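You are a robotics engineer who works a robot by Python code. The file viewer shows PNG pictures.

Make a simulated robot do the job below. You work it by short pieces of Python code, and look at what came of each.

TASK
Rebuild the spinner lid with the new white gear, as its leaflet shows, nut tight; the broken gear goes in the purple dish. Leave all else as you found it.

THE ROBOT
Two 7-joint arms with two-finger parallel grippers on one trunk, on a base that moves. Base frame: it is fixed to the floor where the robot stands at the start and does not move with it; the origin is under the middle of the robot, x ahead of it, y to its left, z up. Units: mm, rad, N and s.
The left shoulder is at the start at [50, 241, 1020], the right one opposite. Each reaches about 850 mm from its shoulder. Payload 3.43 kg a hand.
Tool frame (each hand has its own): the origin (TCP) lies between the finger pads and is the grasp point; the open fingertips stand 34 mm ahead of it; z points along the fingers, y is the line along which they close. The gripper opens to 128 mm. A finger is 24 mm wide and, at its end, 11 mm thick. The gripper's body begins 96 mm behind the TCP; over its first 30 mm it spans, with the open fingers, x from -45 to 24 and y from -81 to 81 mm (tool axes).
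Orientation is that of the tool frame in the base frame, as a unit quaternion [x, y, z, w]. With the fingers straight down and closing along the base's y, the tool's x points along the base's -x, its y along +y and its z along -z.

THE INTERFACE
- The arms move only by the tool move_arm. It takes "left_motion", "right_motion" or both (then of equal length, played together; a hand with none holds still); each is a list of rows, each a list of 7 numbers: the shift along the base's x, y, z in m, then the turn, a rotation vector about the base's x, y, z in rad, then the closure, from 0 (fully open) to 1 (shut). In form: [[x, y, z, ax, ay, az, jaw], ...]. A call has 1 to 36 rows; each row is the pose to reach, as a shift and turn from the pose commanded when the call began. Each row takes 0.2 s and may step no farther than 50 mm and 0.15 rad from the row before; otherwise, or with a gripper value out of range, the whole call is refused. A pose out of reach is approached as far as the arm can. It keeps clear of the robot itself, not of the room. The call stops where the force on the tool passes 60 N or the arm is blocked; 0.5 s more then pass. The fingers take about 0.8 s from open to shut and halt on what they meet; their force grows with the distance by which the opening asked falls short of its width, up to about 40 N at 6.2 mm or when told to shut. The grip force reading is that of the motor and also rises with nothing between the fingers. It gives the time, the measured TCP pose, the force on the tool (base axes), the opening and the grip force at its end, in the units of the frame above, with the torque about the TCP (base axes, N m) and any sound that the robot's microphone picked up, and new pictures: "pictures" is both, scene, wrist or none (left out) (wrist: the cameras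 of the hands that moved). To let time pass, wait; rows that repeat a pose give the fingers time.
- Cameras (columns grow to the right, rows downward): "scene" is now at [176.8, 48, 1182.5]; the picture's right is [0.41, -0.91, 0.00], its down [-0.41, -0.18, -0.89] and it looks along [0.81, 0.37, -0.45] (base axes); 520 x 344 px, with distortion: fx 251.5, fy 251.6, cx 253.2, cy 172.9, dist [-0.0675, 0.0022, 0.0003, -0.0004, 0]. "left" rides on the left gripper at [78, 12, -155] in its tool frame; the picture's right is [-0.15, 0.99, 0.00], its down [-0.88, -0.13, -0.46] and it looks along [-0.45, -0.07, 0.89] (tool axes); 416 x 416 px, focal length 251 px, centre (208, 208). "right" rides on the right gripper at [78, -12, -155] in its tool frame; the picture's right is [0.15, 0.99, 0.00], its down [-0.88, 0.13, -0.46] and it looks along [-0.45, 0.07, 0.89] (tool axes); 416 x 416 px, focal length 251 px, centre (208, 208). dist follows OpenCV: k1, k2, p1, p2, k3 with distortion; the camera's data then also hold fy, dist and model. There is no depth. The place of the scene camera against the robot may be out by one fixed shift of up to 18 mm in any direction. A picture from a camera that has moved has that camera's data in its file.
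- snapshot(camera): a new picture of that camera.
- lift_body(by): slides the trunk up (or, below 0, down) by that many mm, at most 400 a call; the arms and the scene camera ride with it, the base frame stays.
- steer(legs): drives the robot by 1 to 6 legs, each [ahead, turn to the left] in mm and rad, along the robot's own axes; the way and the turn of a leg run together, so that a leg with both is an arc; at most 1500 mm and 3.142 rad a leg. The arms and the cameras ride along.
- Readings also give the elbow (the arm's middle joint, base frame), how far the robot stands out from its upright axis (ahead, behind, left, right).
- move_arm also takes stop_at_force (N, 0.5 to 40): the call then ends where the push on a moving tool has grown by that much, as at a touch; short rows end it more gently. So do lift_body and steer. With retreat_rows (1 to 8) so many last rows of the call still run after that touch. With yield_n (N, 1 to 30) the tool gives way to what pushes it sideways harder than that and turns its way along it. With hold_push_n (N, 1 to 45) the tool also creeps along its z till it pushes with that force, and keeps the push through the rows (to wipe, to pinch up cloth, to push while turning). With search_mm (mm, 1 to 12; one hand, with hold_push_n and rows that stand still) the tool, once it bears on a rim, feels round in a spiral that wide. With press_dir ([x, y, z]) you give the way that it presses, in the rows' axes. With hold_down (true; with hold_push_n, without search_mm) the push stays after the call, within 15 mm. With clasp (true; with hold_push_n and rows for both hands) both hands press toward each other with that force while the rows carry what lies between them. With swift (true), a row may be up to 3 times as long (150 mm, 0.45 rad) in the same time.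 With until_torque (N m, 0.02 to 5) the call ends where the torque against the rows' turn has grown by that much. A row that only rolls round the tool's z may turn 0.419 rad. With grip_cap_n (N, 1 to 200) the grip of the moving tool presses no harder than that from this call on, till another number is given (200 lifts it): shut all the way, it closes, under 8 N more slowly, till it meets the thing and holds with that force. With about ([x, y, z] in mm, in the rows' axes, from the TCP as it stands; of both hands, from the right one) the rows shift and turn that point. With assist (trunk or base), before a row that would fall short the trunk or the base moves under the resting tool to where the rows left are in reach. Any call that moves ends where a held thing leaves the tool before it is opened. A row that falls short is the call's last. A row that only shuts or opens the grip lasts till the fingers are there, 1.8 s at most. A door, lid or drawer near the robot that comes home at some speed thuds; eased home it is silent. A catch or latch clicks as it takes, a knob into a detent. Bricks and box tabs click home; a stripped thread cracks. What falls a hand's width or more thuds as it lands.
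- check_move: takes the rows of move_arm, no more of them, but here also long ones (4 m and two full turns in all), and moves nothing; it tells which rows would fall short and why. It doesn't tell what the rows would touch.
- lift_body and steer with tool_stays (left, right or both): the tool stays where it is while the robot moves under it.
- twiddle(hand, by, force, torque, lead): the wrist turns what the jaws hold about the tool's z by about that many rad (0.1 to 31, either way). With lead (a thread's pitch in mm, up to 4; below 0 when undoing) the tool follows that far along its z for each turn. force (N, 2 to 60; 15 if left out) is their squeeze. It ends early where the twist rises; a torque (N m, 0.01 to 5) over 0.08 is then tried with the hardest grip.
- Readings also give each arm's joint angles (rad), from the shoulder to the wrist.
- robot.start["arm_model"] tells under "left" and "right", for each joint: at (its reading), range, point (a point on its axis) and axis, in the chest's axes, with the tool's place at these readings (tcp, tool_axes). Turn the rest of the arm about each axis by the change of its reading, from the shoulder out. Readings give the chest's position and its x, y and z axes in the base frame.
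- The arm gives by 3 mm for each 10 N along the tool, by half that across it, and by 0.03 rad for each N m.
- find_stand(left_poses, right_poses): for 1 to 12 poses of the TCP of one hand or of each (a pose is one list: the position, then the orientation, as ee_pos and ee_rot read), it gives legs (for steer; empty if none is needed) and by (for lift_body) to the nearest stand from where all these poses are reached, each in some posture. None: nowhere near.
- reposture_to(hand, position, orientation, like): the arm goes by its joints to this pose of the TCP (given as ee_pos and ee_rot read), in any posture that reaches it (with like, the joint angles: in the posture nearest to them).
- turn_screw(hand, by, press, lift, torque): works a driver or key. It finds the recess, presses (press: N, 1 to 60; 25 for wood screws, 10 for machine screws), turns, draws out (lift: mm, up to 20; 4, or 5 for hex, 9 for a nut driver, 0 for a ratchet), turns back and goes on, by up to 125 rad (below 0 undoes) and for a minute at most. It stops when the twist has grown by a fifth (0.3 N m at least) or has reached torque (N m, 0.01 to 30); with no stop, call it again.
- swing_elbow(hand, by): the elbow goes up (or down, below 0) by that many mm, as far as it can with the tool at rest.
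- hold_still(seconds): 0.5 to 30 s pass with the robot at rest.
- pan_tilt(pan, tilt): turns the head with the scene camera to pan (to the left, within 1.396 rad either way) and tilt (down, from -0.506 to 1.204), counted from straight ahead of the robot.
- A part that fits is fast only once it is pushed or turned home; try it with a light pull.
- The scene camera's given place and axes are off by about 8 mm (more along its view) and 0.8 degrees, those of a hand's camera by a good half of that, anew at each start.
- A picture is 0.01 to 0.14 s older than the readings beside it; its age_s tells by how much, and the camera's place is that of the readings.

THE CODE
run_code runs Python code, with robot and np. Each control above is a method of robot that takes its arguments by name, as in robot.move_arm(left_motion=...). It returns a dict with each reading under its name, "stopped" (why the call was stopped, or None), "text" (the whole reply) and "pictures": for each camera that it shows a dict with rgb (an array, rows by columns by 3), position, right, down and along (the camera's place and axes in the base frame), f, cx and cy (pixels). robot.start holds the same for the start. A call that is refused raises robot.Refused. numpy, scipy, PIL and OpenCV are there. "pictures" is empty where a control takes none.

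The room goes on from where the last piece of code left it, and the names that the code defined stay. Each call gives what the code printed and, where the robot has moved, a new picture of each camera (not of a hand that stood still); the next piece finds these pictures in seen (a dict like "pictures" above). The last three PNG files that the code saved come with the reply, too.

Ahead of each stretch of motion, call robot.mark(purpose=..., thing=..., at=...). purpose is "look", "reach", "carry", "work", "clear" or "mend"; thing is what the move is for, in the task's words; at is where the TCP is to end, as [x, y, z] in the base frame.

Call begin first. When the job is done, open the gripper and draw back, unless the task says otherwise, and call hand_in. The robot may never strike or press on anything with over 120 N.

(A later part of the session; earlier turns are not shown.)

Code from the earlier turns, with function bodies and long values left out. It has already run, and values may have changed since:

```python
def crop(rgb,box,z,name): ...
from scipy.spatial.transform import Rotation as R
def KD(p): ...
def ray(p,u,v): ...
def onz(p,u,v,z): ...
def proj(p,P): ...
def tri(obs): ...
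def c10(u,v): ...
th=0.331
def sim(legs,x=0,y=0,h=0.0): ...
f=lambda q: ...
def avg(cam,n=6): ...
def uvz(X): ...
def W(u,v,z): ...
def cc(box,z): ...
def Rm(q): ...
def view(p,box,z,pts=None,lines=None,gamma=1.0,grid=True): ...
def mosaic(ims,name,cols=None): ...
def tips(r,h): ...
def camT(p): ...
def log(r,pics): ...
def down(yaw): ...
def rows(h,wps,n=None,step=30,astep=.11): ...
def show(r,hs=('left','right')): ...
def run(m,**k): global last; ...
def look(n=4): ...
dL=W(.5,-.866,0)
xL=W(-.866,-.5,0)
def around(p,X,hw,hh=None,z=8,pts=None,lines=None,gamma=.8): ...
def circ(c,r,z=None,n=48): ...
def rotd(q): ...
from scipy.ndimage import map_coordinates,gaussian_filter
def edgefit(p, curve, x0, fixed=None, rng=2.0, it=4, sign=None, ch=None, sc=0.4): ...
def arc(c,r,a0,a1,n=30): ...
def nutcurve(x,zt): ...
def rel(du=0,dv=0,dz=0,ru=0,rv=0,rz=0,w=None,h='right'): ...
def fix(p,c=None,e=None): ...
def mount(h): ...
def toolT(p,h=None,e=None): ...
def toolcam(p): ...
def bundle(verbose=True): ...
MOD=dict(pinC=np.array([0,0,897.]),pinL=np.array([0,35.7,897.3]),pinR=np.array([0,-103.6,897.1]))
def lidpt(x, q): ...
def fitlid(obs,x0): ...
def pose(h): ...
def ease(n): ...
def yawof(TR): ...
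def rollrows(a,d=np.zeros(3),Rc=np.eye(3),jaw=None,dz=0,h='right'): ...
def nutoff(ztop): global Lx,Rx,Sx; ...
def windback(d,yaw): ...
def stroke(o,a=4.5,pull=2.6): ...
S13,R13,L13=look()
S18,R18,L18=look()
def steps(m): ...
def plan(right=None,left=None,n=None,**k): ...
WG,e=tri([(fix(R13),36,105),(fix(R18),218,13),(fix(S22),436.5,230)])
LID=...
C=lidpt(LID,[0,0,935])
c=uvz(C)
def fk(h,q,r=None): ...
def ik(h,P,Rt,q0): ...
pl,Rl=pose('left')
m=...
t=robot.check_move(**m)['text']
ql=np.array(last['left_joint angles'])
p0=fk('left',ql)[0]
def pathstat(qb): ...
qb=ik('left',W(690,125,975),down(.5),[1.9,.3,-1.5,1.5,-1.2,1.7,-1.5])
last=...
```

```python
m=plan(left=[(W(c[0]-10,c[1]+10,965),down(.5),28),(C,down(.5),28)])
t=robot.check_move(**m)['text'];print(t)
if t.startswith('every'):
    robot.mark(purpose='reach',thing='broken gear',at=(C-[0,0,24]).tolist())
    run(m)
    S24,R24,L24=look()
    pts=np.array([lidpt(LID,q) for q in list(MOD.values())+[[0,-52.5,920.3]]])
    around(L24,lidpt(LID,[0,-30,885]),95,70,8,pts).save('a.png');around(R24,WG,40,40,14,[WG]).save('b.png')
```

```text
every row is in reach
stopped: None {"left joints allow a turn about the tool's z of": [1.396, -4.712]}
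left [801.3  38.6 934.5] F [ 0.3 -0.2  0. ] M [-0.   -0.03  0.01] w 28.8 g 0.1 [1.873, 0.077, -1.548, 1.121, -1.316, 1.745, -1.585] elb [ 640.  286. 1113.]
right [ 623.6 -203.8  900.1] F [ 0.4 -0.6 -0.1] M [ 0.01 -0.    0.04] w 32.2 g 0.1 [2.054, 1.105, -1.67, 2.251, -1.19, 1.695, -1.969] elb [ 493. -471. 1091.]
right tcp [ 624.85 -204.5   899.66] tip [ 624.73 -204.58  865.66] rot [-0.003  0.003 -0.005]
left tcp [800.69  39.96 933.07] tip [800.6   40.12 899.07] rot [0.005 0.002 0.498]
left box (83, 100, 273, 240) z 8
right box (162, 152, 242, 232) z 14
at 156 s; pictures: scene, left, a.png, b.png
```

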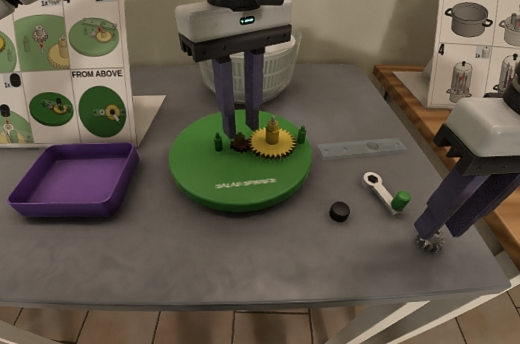

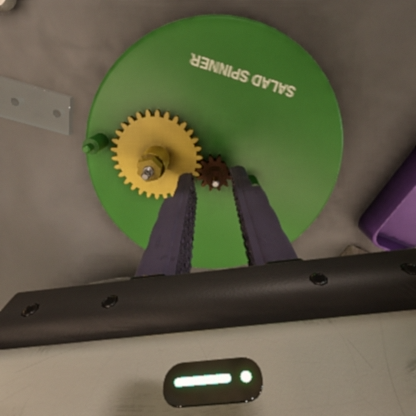

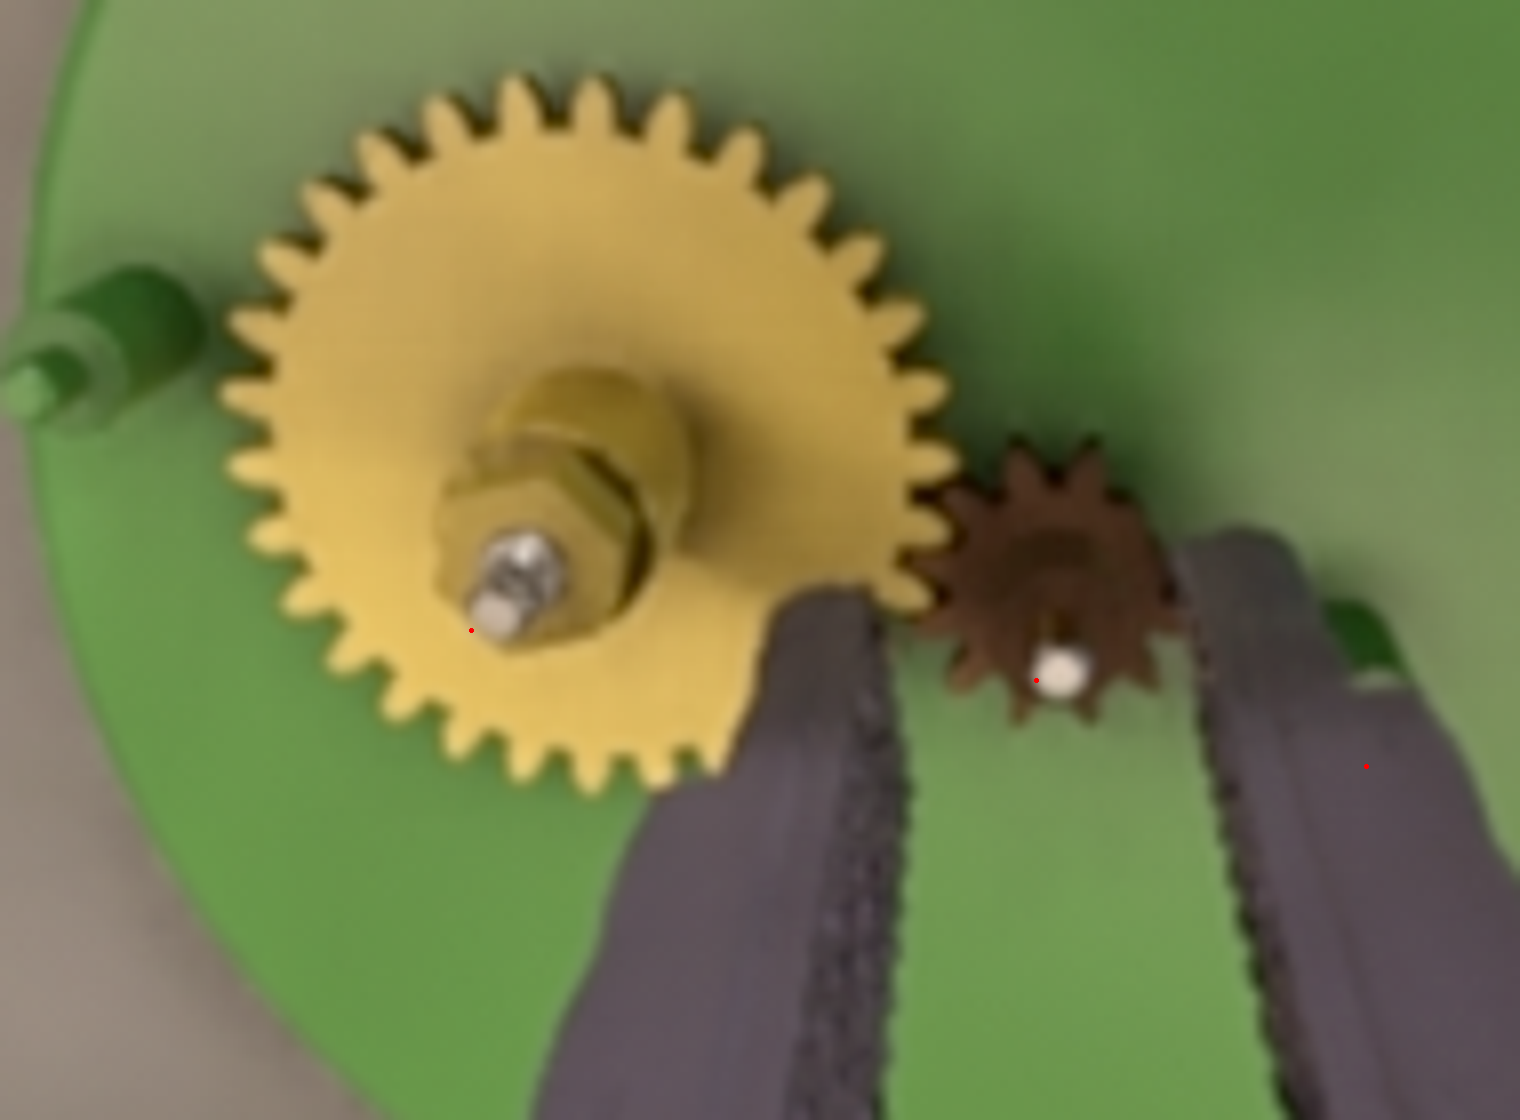

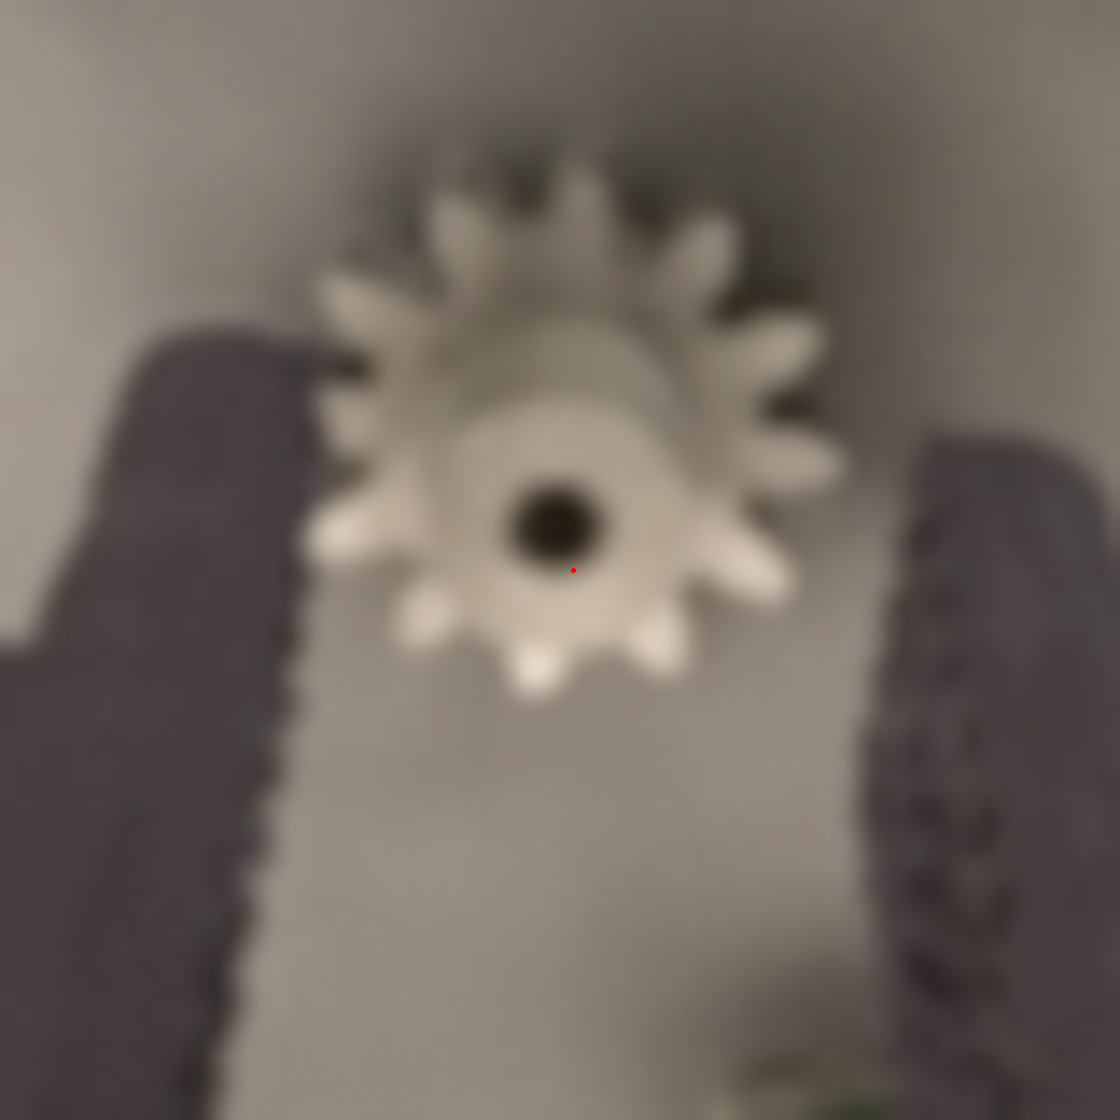

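```python
l24=cc((83,100),8);r24=cc((162,152),14)
TL=fix(toolcam(L24));pl,Rl2=pose('left');zz=pl[2]-897
print('L fingers',onz(TL,*l24(866,583),34),onz(TL,*l24(1172,540),34))
qL=onz(TL,*l24(1060,672),zz);print('pin',qL,'stud',onz(TL,*l24(497,613),pl[2]-920.3),'pinR',onz(TL,*l24(28,395),zz))
TR_=fix(toolcam(R24));pr,Rr=pose('right')
print('R fingers',onz(TR_,*r24(337,343),34),onz(TR_,*r24(922,432),34))
qR=onz(TR_,*r24(555,526),pr[2]-860.7);print('hole',qR)
def phase(p,cen,r,n,a0=0,a1=2*np.pi,ch=(1,0,0)):
    a=np.linspace(a0,a1,720,endpoint=False);P=proj(fix(p),np.c_[cen[0]+r*np.cos(a),cen[1]+r*np.sin(a),np.full(720,cen[2])])
    v=map_coordinates(p['rgb'].astype(float)@np.array(ch,float),[P[:,1],P[:,0]],order=1);w=np.hanning(720) if a1-a0<6.2 else 1
    z=((v-v.mean())*w*np.exp(1j*n*a)).mean();return np.angle(z)/n,abs(z)
LL=fitlid([('pinC',L24,*l24(1060,672)),('pinR',L24,*l24(28,395))],LID)
for n in(28,29,30,31,32): print(n,phase(L24,lidpt(LL,[0,-52.5,873.5]),38,n))
for n in(11,12,13): print(n,phase(toolcam(R24),qR+[0,0,12.5],15,n))
print([uvz(tri([(fix(R13),36,105),(fix(R18),218,13),(fix(R24),*r24(555,526))])[0])])
mosaic([around(R13,WG,40,40,8),around(R18,WG,40,40,8)],'a.png')
```

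```text
L fingers [ 11.56  -16.216  34.   ] [11.573 14.087 34.   ]
pin [-1.623  1.401 36.784] stud [ 20.383 -46.558  13.484] pinR [ 40.76  -92.464  36.784]
R fingers [ 12.091 -16.396  34.   ] [11.722 16.96  34.   ]
hole [ 0.78  -2.59  39.179]
lid [801.079  42.7     0.073] res [ 0.8  0.3 -0.7 -0. ]
28 (np.float64(-0.03207574711633505), np.float64(3.6975383168738247))
29 (np.float64(-0.08841958735422178), np.float64(3.156264453884669))
30 (np.float64(-0.04039320375591298), np.float64(24.41891123402407))
31 (np.float64(-0.09500409778571299), np.float64(15.011459079448773))
32 (np.float64(-0.047788482493394534), np.float64(1.6370414968279994))
11 (np.float64(0.26087898927545283), np.float64(5.647773584855404))
12 (np.float64(-0.04909036052398152), np.float64(18.62135035581963))
13 (np.float64(0.01920851786923447), np.float64(3.5548579769509914))
[array([ 624.448, -207.054,  859.533])]
right box (-7, 66, 73, 146) z 8
right box (180, -23, 260, 57) z 8
at 156 s; pictures: a.png
```

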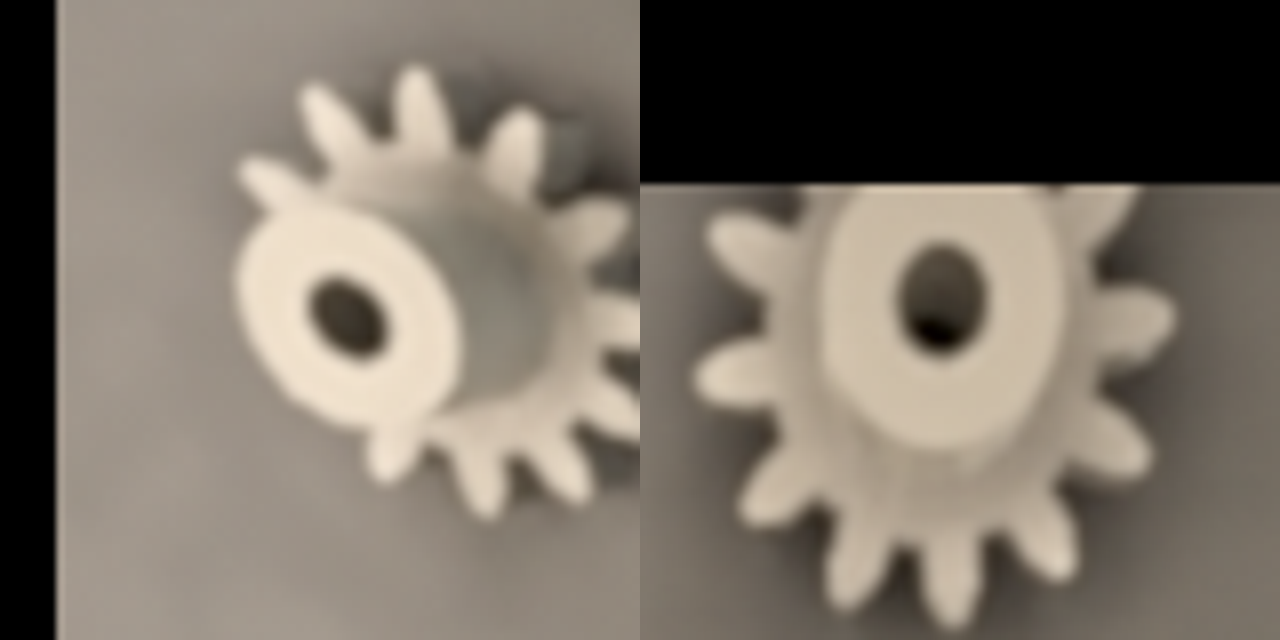

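```python
dl=Rl2@np.array([-1.6,1.9,0])*[1,1,0]+[0,0,910.5-pl[2]];dr=Rr@np.array([.4,-2.8,0])*[1,1,0]+[0,0,884-pr[2]]
robot.mark(purpose='reach',thing='broken gear (left hand) and new white gear (right hand)',at=(pl+dl).tolist())
prof=((.4,27),(.8,24),(1,21),(1,0))
run({'left_motion':[[*(dl*[1,1,x]/1000),0,0,0,1-w/128] for x,w in prof],'right_motion':[[*(dr*[1,1,x]/1000),0,0,0,1-w/128] for x,w in prof]})
S25,R25,L25=look()
robot.mark(purpose='work',thing='broken gear (draw it off its pin)',at=(pl+dl+[0,0,38]).tolist())
run({'left_motion':[rel(0,0,z,h='left') for z in(4,10,18,28,38)],'right_motion':[rel(0,0,z) for z in(4,10,18,28,38)]},stop_at_force=6)
S26,R26,L26=look()
mosaic([around(toolcam(p_),[0,0,34],40,40,8) for p_ in(L25,L26,R25,R26)],'a.png',2);around(S26,W(800,10,895),65,45,12).save('b.png')
```

```text
stopped: None {"left joints allow a turn about the tool's z of": [1.396, -4.712], "right joints allow a turn about the tool's z of": [5.061, -1.047]}
left [803.8  40.7 910.6] F [ 0.2 -0.6  0.7] M [-0.01  0.01  0.  ] w 14.7 g 39.6 [1.836, 0.096, -1.566, 1.162, -1.34, 1.707, -1.573] elb [ 644.  292. 1101.]
right [ 623.6 -206.8  883.3] F [ 0.2  0.2 -0.3] M [-0.01  0.    0.01] w 14.9 g 40.1 [2.019, 1.124, -1.688, 2.272, -1.234, 1.669, -1.974] elb [ 489. -473. 1085.]
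right tcp [ 624.02 -207.69  884.09] tip [ 623.87 -207.76  850.09] rot [-0.002  0.004 -0.004]
left tcp [802.78  43.35 911.14] tip [802.76  43.51 877.14] rot [ 0.005 -0.001  0.497]
stopped: None {"left joints allow a turn about the tool's z of": [1.396, -4.887], "right joints allow a turn about the tool's z of": [5.236, -1.047]}
left [803.2  42.7 950.8] F [ 0.4 -0.3  0.4] M [ 0.03 -0.04 -0.01] w 14.7 g 40.0 [1.895, 0.073, -1.532, 1.093, -1.309, 1.775, -1.602] elb [ 639.  284. 1122.]
right [ 624.3 -207.9  921.7] F [0.3 0.1 0.5] M [ 0.04 -0.01  0.01] w 14.9 g 39.9 [2.105, 1.1, -1.655, 2.218, -1.136, 1.738, -1.983] elb [ 487. -469. 1100.]
right tcp [ 624.36 -208.47  921.83] tip [ 624.26 -208.51  887.83] rot [-0.001  0.003 -0.004]
left tcp [802.95  43.03 951.51] tip [802.89  43.15 917.51] rot [0.004 0.001 0.497]
left box (173, 143, 253, 223) z 8
left box (173, 143, 253, 223) z 8
right box (164, 153, 244, 233) z 8
right box (164, 153, 244, 233) z 8
scene box (194, 88, 324, 178) z 12
at 159 s; pictures: scene, right, left, a.png, b.png
```

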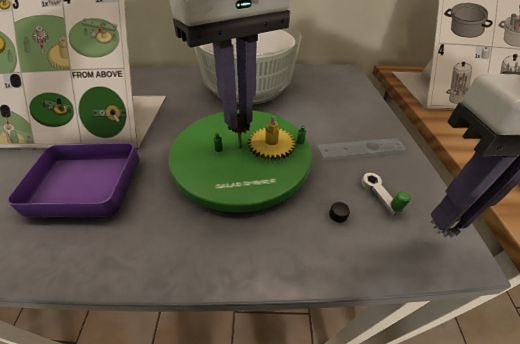

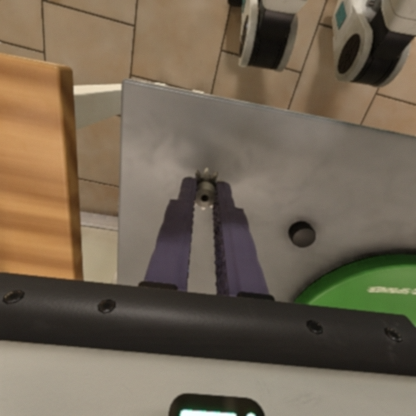

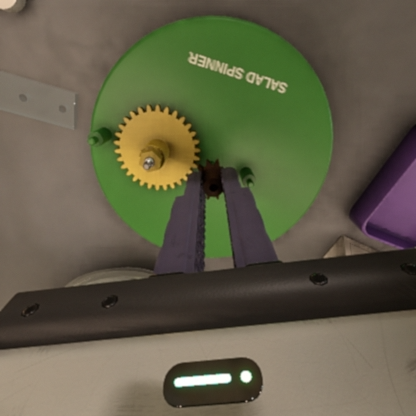

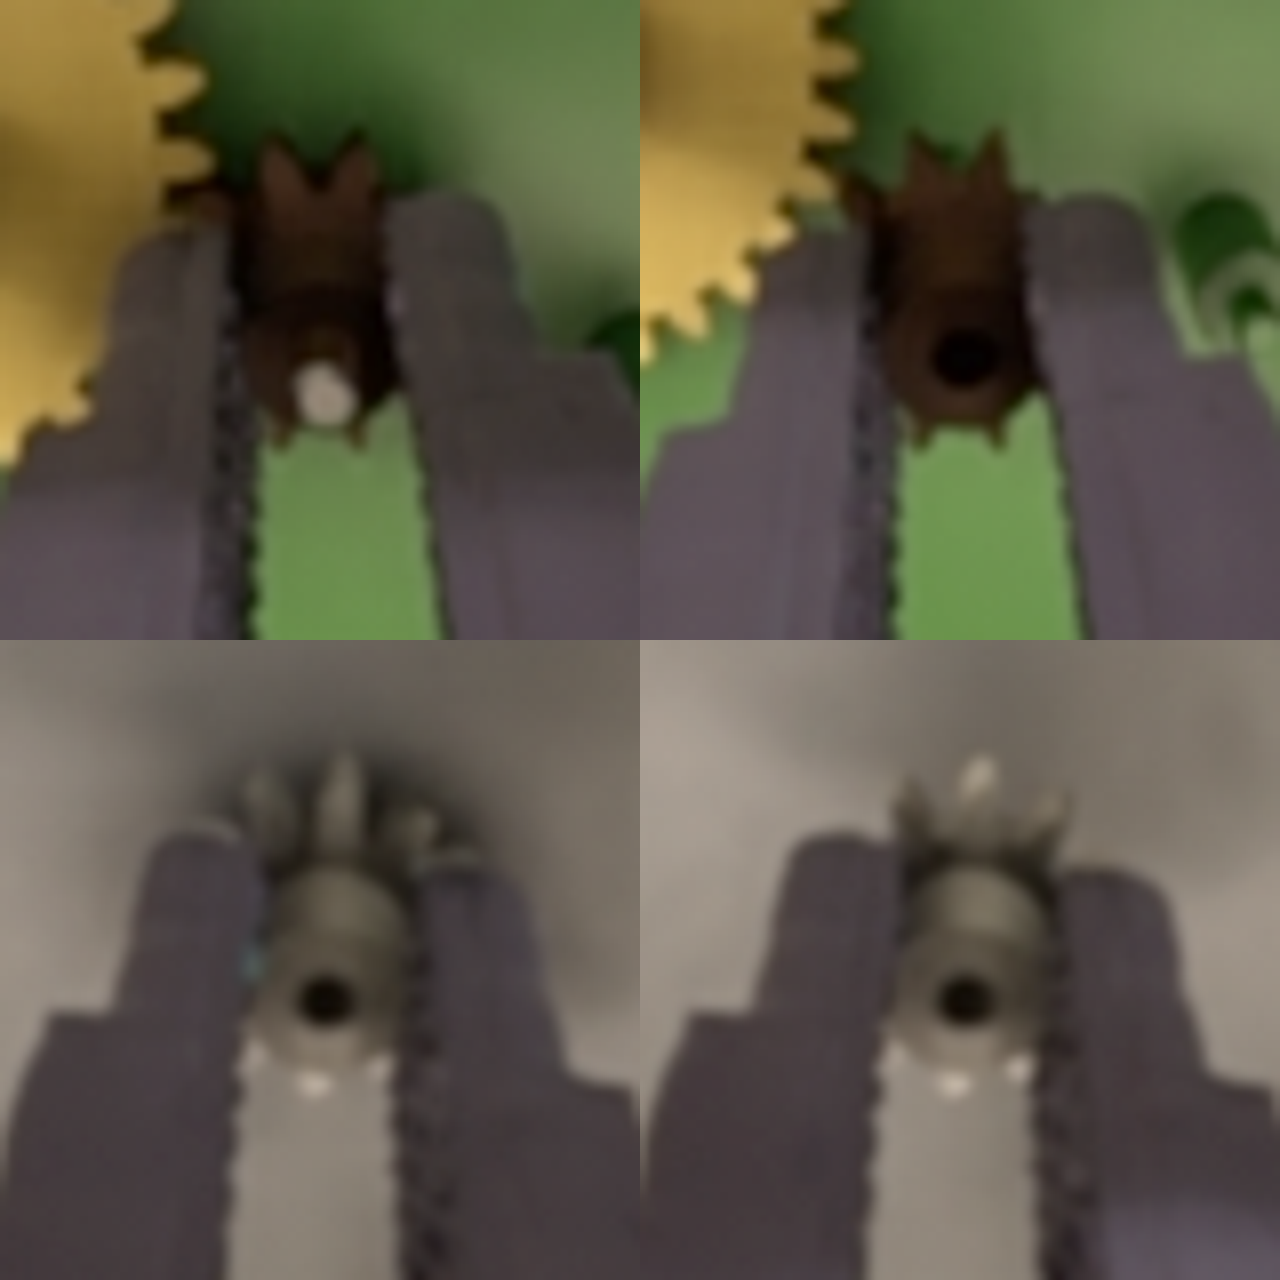

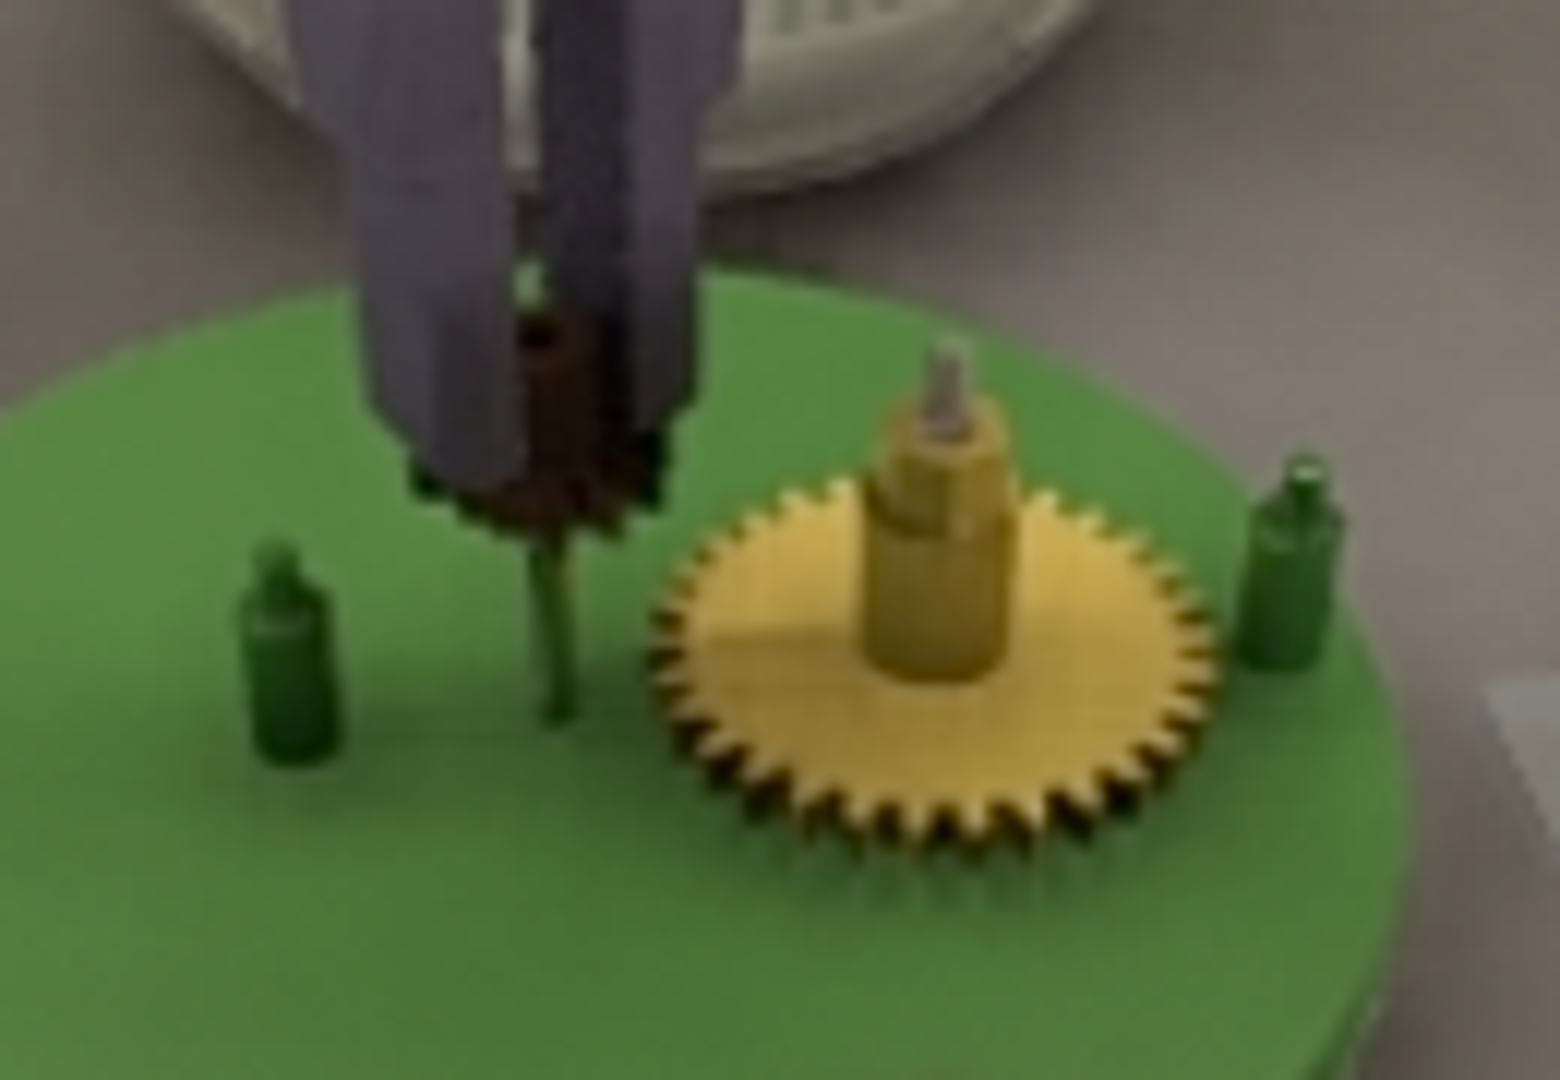

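```python
from scipy.optimize import minimize
def ygear(p,c0):
    so=minimize(lambda x:-phase(p,[x[0],x[1],873.5],38,30,th+yawof(toolT(p)[1])+2.2,th+yawof(toolT(p)[1])+6.9)[1],c0[:2],method='Nelder-Mead',options=dict(initial_simplex=np.array([c0[:2],c0[:2]+[1,0],c0[:2]+[0,1]]),xatol=.02))
    c_=np.r_[so.x,873.5];y=th+yawof(toolT(p)[1]);return c_,phase(p,c_,38,30,y+2.2,y+6.9)
for p_ in(L24,L25,L26):
    cY,(phY,am)=ygear(p_,lidpt(LID,[0,-52.5,873.5]));print(uvz(cY),phY,am)
al=th+.078+np.pi/2;wrap=lambda a,p:(a+p/2)%p-p/2
dY=wrap(phY-al,2*np.pi/30);gy=wrap(.078+np.pi/2+np.pi/12-2.5*dY-.049,np.pi/6);print('dY',dY,'yaw',gy)
pl,Rl2=pose('left')
robot.mark(purpose='carry',thing='broken gear',at=W(742,290,888).tolist())
m=plan(left=[(W(797,70,962),None,None),(W(750,260,955),None,None),(W(742,290,925),None,None),(W(742,290,896),None,None)]);print(robot.check_move(**m)['text'])
run(m)
run({'left_motion':[rel(0,0,-z,h='left') for z in np.arange(2.5,16,2.5)]},stop_at_force=2.5)
S27,R27,L27=look()
crop(S26['rgb'],(0,0,140,150),8,'a.png')
```

```text
[804.483  -9.892 873.5  ] -0.0423624574938347 16.04723541663462
[805.605  -9.161 873.5  ] -0.042003924923013955 17.176297357319026
[806.223 -10.057 873.5  ] -0.04331252129676038 16.17709930810413
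dY 0.07128625430153822 yaw 0.11258375204530396
every row is in reach
stopped: None {"left joints allow a turn about the tool's z of": [1.222, -4.887]}
left [743.1 290.  895.3] F [ 0.4  0.8 -0.3] M [ 0.01 -0.04 -0.01] w 14.6 g 39.3 [1.871, 0.89, -1.614, 1.789, -1.347, 1.719, -1.744] elb [ 544.  510. 1082.]
right [ 624.3 -207.9  921.6] F [-0.1 -0.5 -0.7] M [ 0.01  0.01 -0.01] w 14.9 g 40.3 [2.105, 1.1, -1.655, 2.218, -1.136, 1.738, -1.983] elb [ 487. -469. 1100.]
stopped: stopped in row 4 (left hand): the force on the tool changed by as much as was asked; the commanded pose now lies on the row's line, as far along as the tool got {"left joints allow a turn about the tool's z of": [1.222, -4.712], 'stopped in row 4 (left hand)': "the force on the tool changed by as much as was asked; the commanded pose now lies on the row's line, as far along as the tool got"}
left [742.4 290.2 888.4] F [ 0.2  0.3 -0.3] M [ 0.02 -0.02 -0.03] w 14.6 g 40.2 [1.859, 0.894, -1.616, 1.794, -1.356, 1.709, -1.744] elb [ 542.  510. 1081.]
right [ 624.2 -207.9  921.4] F [ 0.1 -0.  -0.5] M [ 0.    0.03 -0.03] w 14.9 g 40.1 [2.103, 1.1, -1.655, 2.218, -1.136, 1.738, -1.983] elb [ 487. -469. 1100.]
right tcp [ 624.29 -208.42  921.6 ] tip [ 624.18 -208.45  887.6 ] rot [-0.001  0.003 -0.004]
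left tcp [743.29 290.58 888.31] tip [743.22 290.71 854.31] rot [0.004 0.001 0.5  ]
at 163 s; pictures: scene, left, a.png
```

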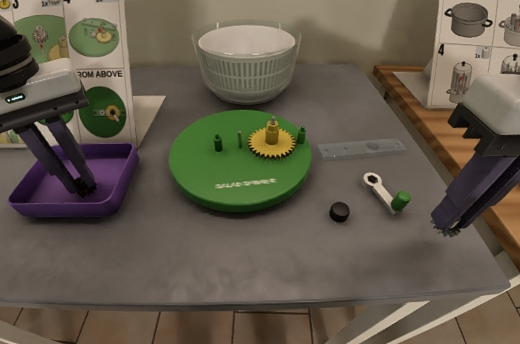

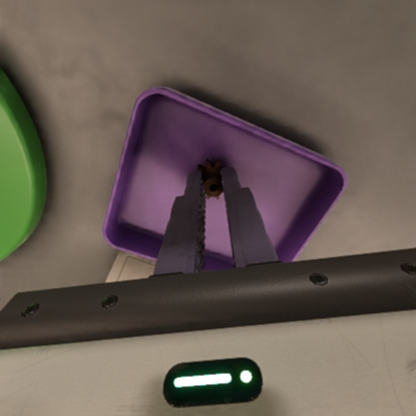

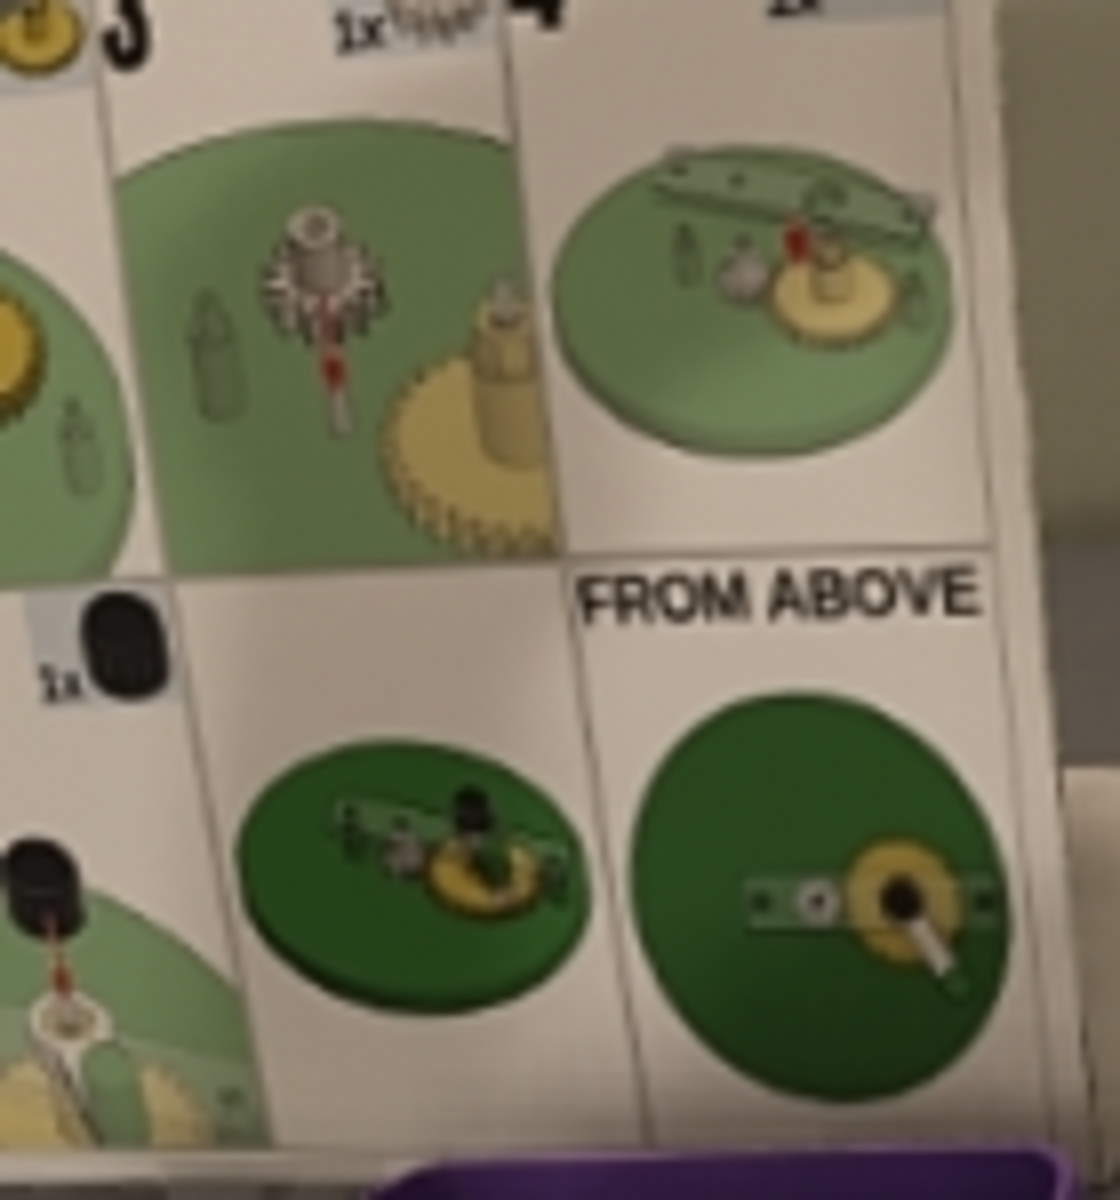

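```python
robot.mark(purpose='clear',thing='broken gear',at=W(742,290,890).tolist())
run({'left_motion':[rel(w=28,h='left')]})
tl=np.radians(46);zL=dL*np.sin(tl)-np.array([0,0,np.cos(tl)]);RL=R.from_matrix(np.stack([xL,np.cross(zL,xL),zL],1)).as_matrix()
pl,Rl2=pose('left');pr,Rr=pose('right')
tipL=W(756,114,877);Rh=R.from_rotvec(.4*R.from_matrix(RL@Rl2.T).as_rotvec()).as_matrix()@Rl2
m=plan(left=[(pl+[0,0,35],None,28),(W(742,220,945),Rh,10),(tipL-34*zL+W(0,6,25),RL,0),(tipL-34*zL,RL,0)],
       right=[(W(630,-200,950),None,None),(W(710,-60,985),down(.05),None),(W(790,36,975),down(.1),None),(W(802.5,41.3,945),down(.1),None)])
t=robot.check_move(**m)['text'];print(t)
if t.startswith('every'):
    robot.mark(purpose='carry',thing='new white gear',at=W(802.5,41.3,945).tolist())
    run(m)
    robot.mark(purpose='work',thing='spinner lid (hold it down)',at=(tipL-34*zL-[0,0,5]).tolist())
    run({'left_motion':[[0,0,0,0,0,0,1]]*4},hold_push_n=22,press_dir=[0,0,-1],hold_down=True)
    S28,R28,L28=look(6)
    pts=np.array([lidpt(LID,q) for q in list(MOD.values())+[[0,-52.5,920.3]]])
    around(R28,lidpt(LID,[0,-35,890]),100,50,8,pts).save('a.png');around(L28,lidpt(LID,[0,-15,895]),75,65,9,pts).save('b.png');around(S28,W(800,10,895),65,45,12,pts).save('c.png')
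```

```text
stopped: None {'left_mean force': [0.32, 0.05, 0.29], 'right_mean force': [-0.25, -0.14, -0.15], "left joints allow a turn about the tool's z of": [1.222, -4.712]}
left [742.4 290.2 888.4] F [1.2 0.5 0.4] M [-0.02 -0.03  0.  ] w 28.6 g 0.1 [1.859, 0.894, -1.616, 1.794, -1.356, 1.709, -1.744] elb [ 542.  510. 1081.]
right [ 624.4 -207.8  921.5] F [-0.  -0.3 -0.1] M [0.03 0.02 0.03] w 14.9 g 39.8 [2.105, 1.1, -1.655, 2.218, -1.136, 1.738, -1.983] elb [ 487. -469. 1100.]
every row is in reach
stopped: None {"left joints allow a turn about the tool's z of": [1.396, -4.363], "right joints allow a turn about the tool's z of": [5.585, -0.698]}
left [743.3 133.9 900.3] F [ 0.   1.6 -0.2] M [ 0.   -0.02 -0.06] w 0.1 g 28.9 [1.621, 1.059, -1.471, 2.178, -1.525, 0.874, -1.489] elb [ 511.  542. 1031.]
right [802.   43.1 944. ] F [ 0.2 -0.2  0. ] M [ 0.    0.04 -0.02] w 14.9 g 39.6 [1.965, 0.08, -1.669, 1.114, -1.192, 1.688, -2.194] elb [ 640. -206. 1139.]
stopped: None {'left_mean force': [-2.39, 1.41, 10.93], 'left_still pressing with': 22, 'right_mean force': [-0.26, 0.02, 0.03], "left joints allow a turn about the tool's z of": [1.396, -4.363]}
left [742.8 134.8 895. ] F [-2.6  3.8 20.9] M [-0.27 -0.05 -0.06] w 0.1 g 29.0 [1.595, 1.075, -1.473, 2.189, -1.55, 0.838, -1.497] elb [ 508.  544. 1025.]
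right [801.2  42.8 946.5] F [ 0.3 -0.6  0.2] M [-0.03  0.02  0.  ] w 14.9 g 40.0 [1.965, 0.08, -1.669, 1.115, -1.192, 1.688, -2.192] elb [ 637. -202. 1138.]
right tcp [800.46  41.81 946.08] tip [800.58  41.75 912.08] rot [-0.002 -0.003  0.097]
left tcp [742.84 134.41 896.68] tip [755.3  112.73 873.65] rot [-0.806 -0.218  0.484]
right box (63, 128, 263, 228) z 8
left box (57, 107, 207, 237) z 9
scene box (194, 88, 324, 178) z 12
at 168 s; pictures: scene, right, left, a.png, b.png, c.png
```

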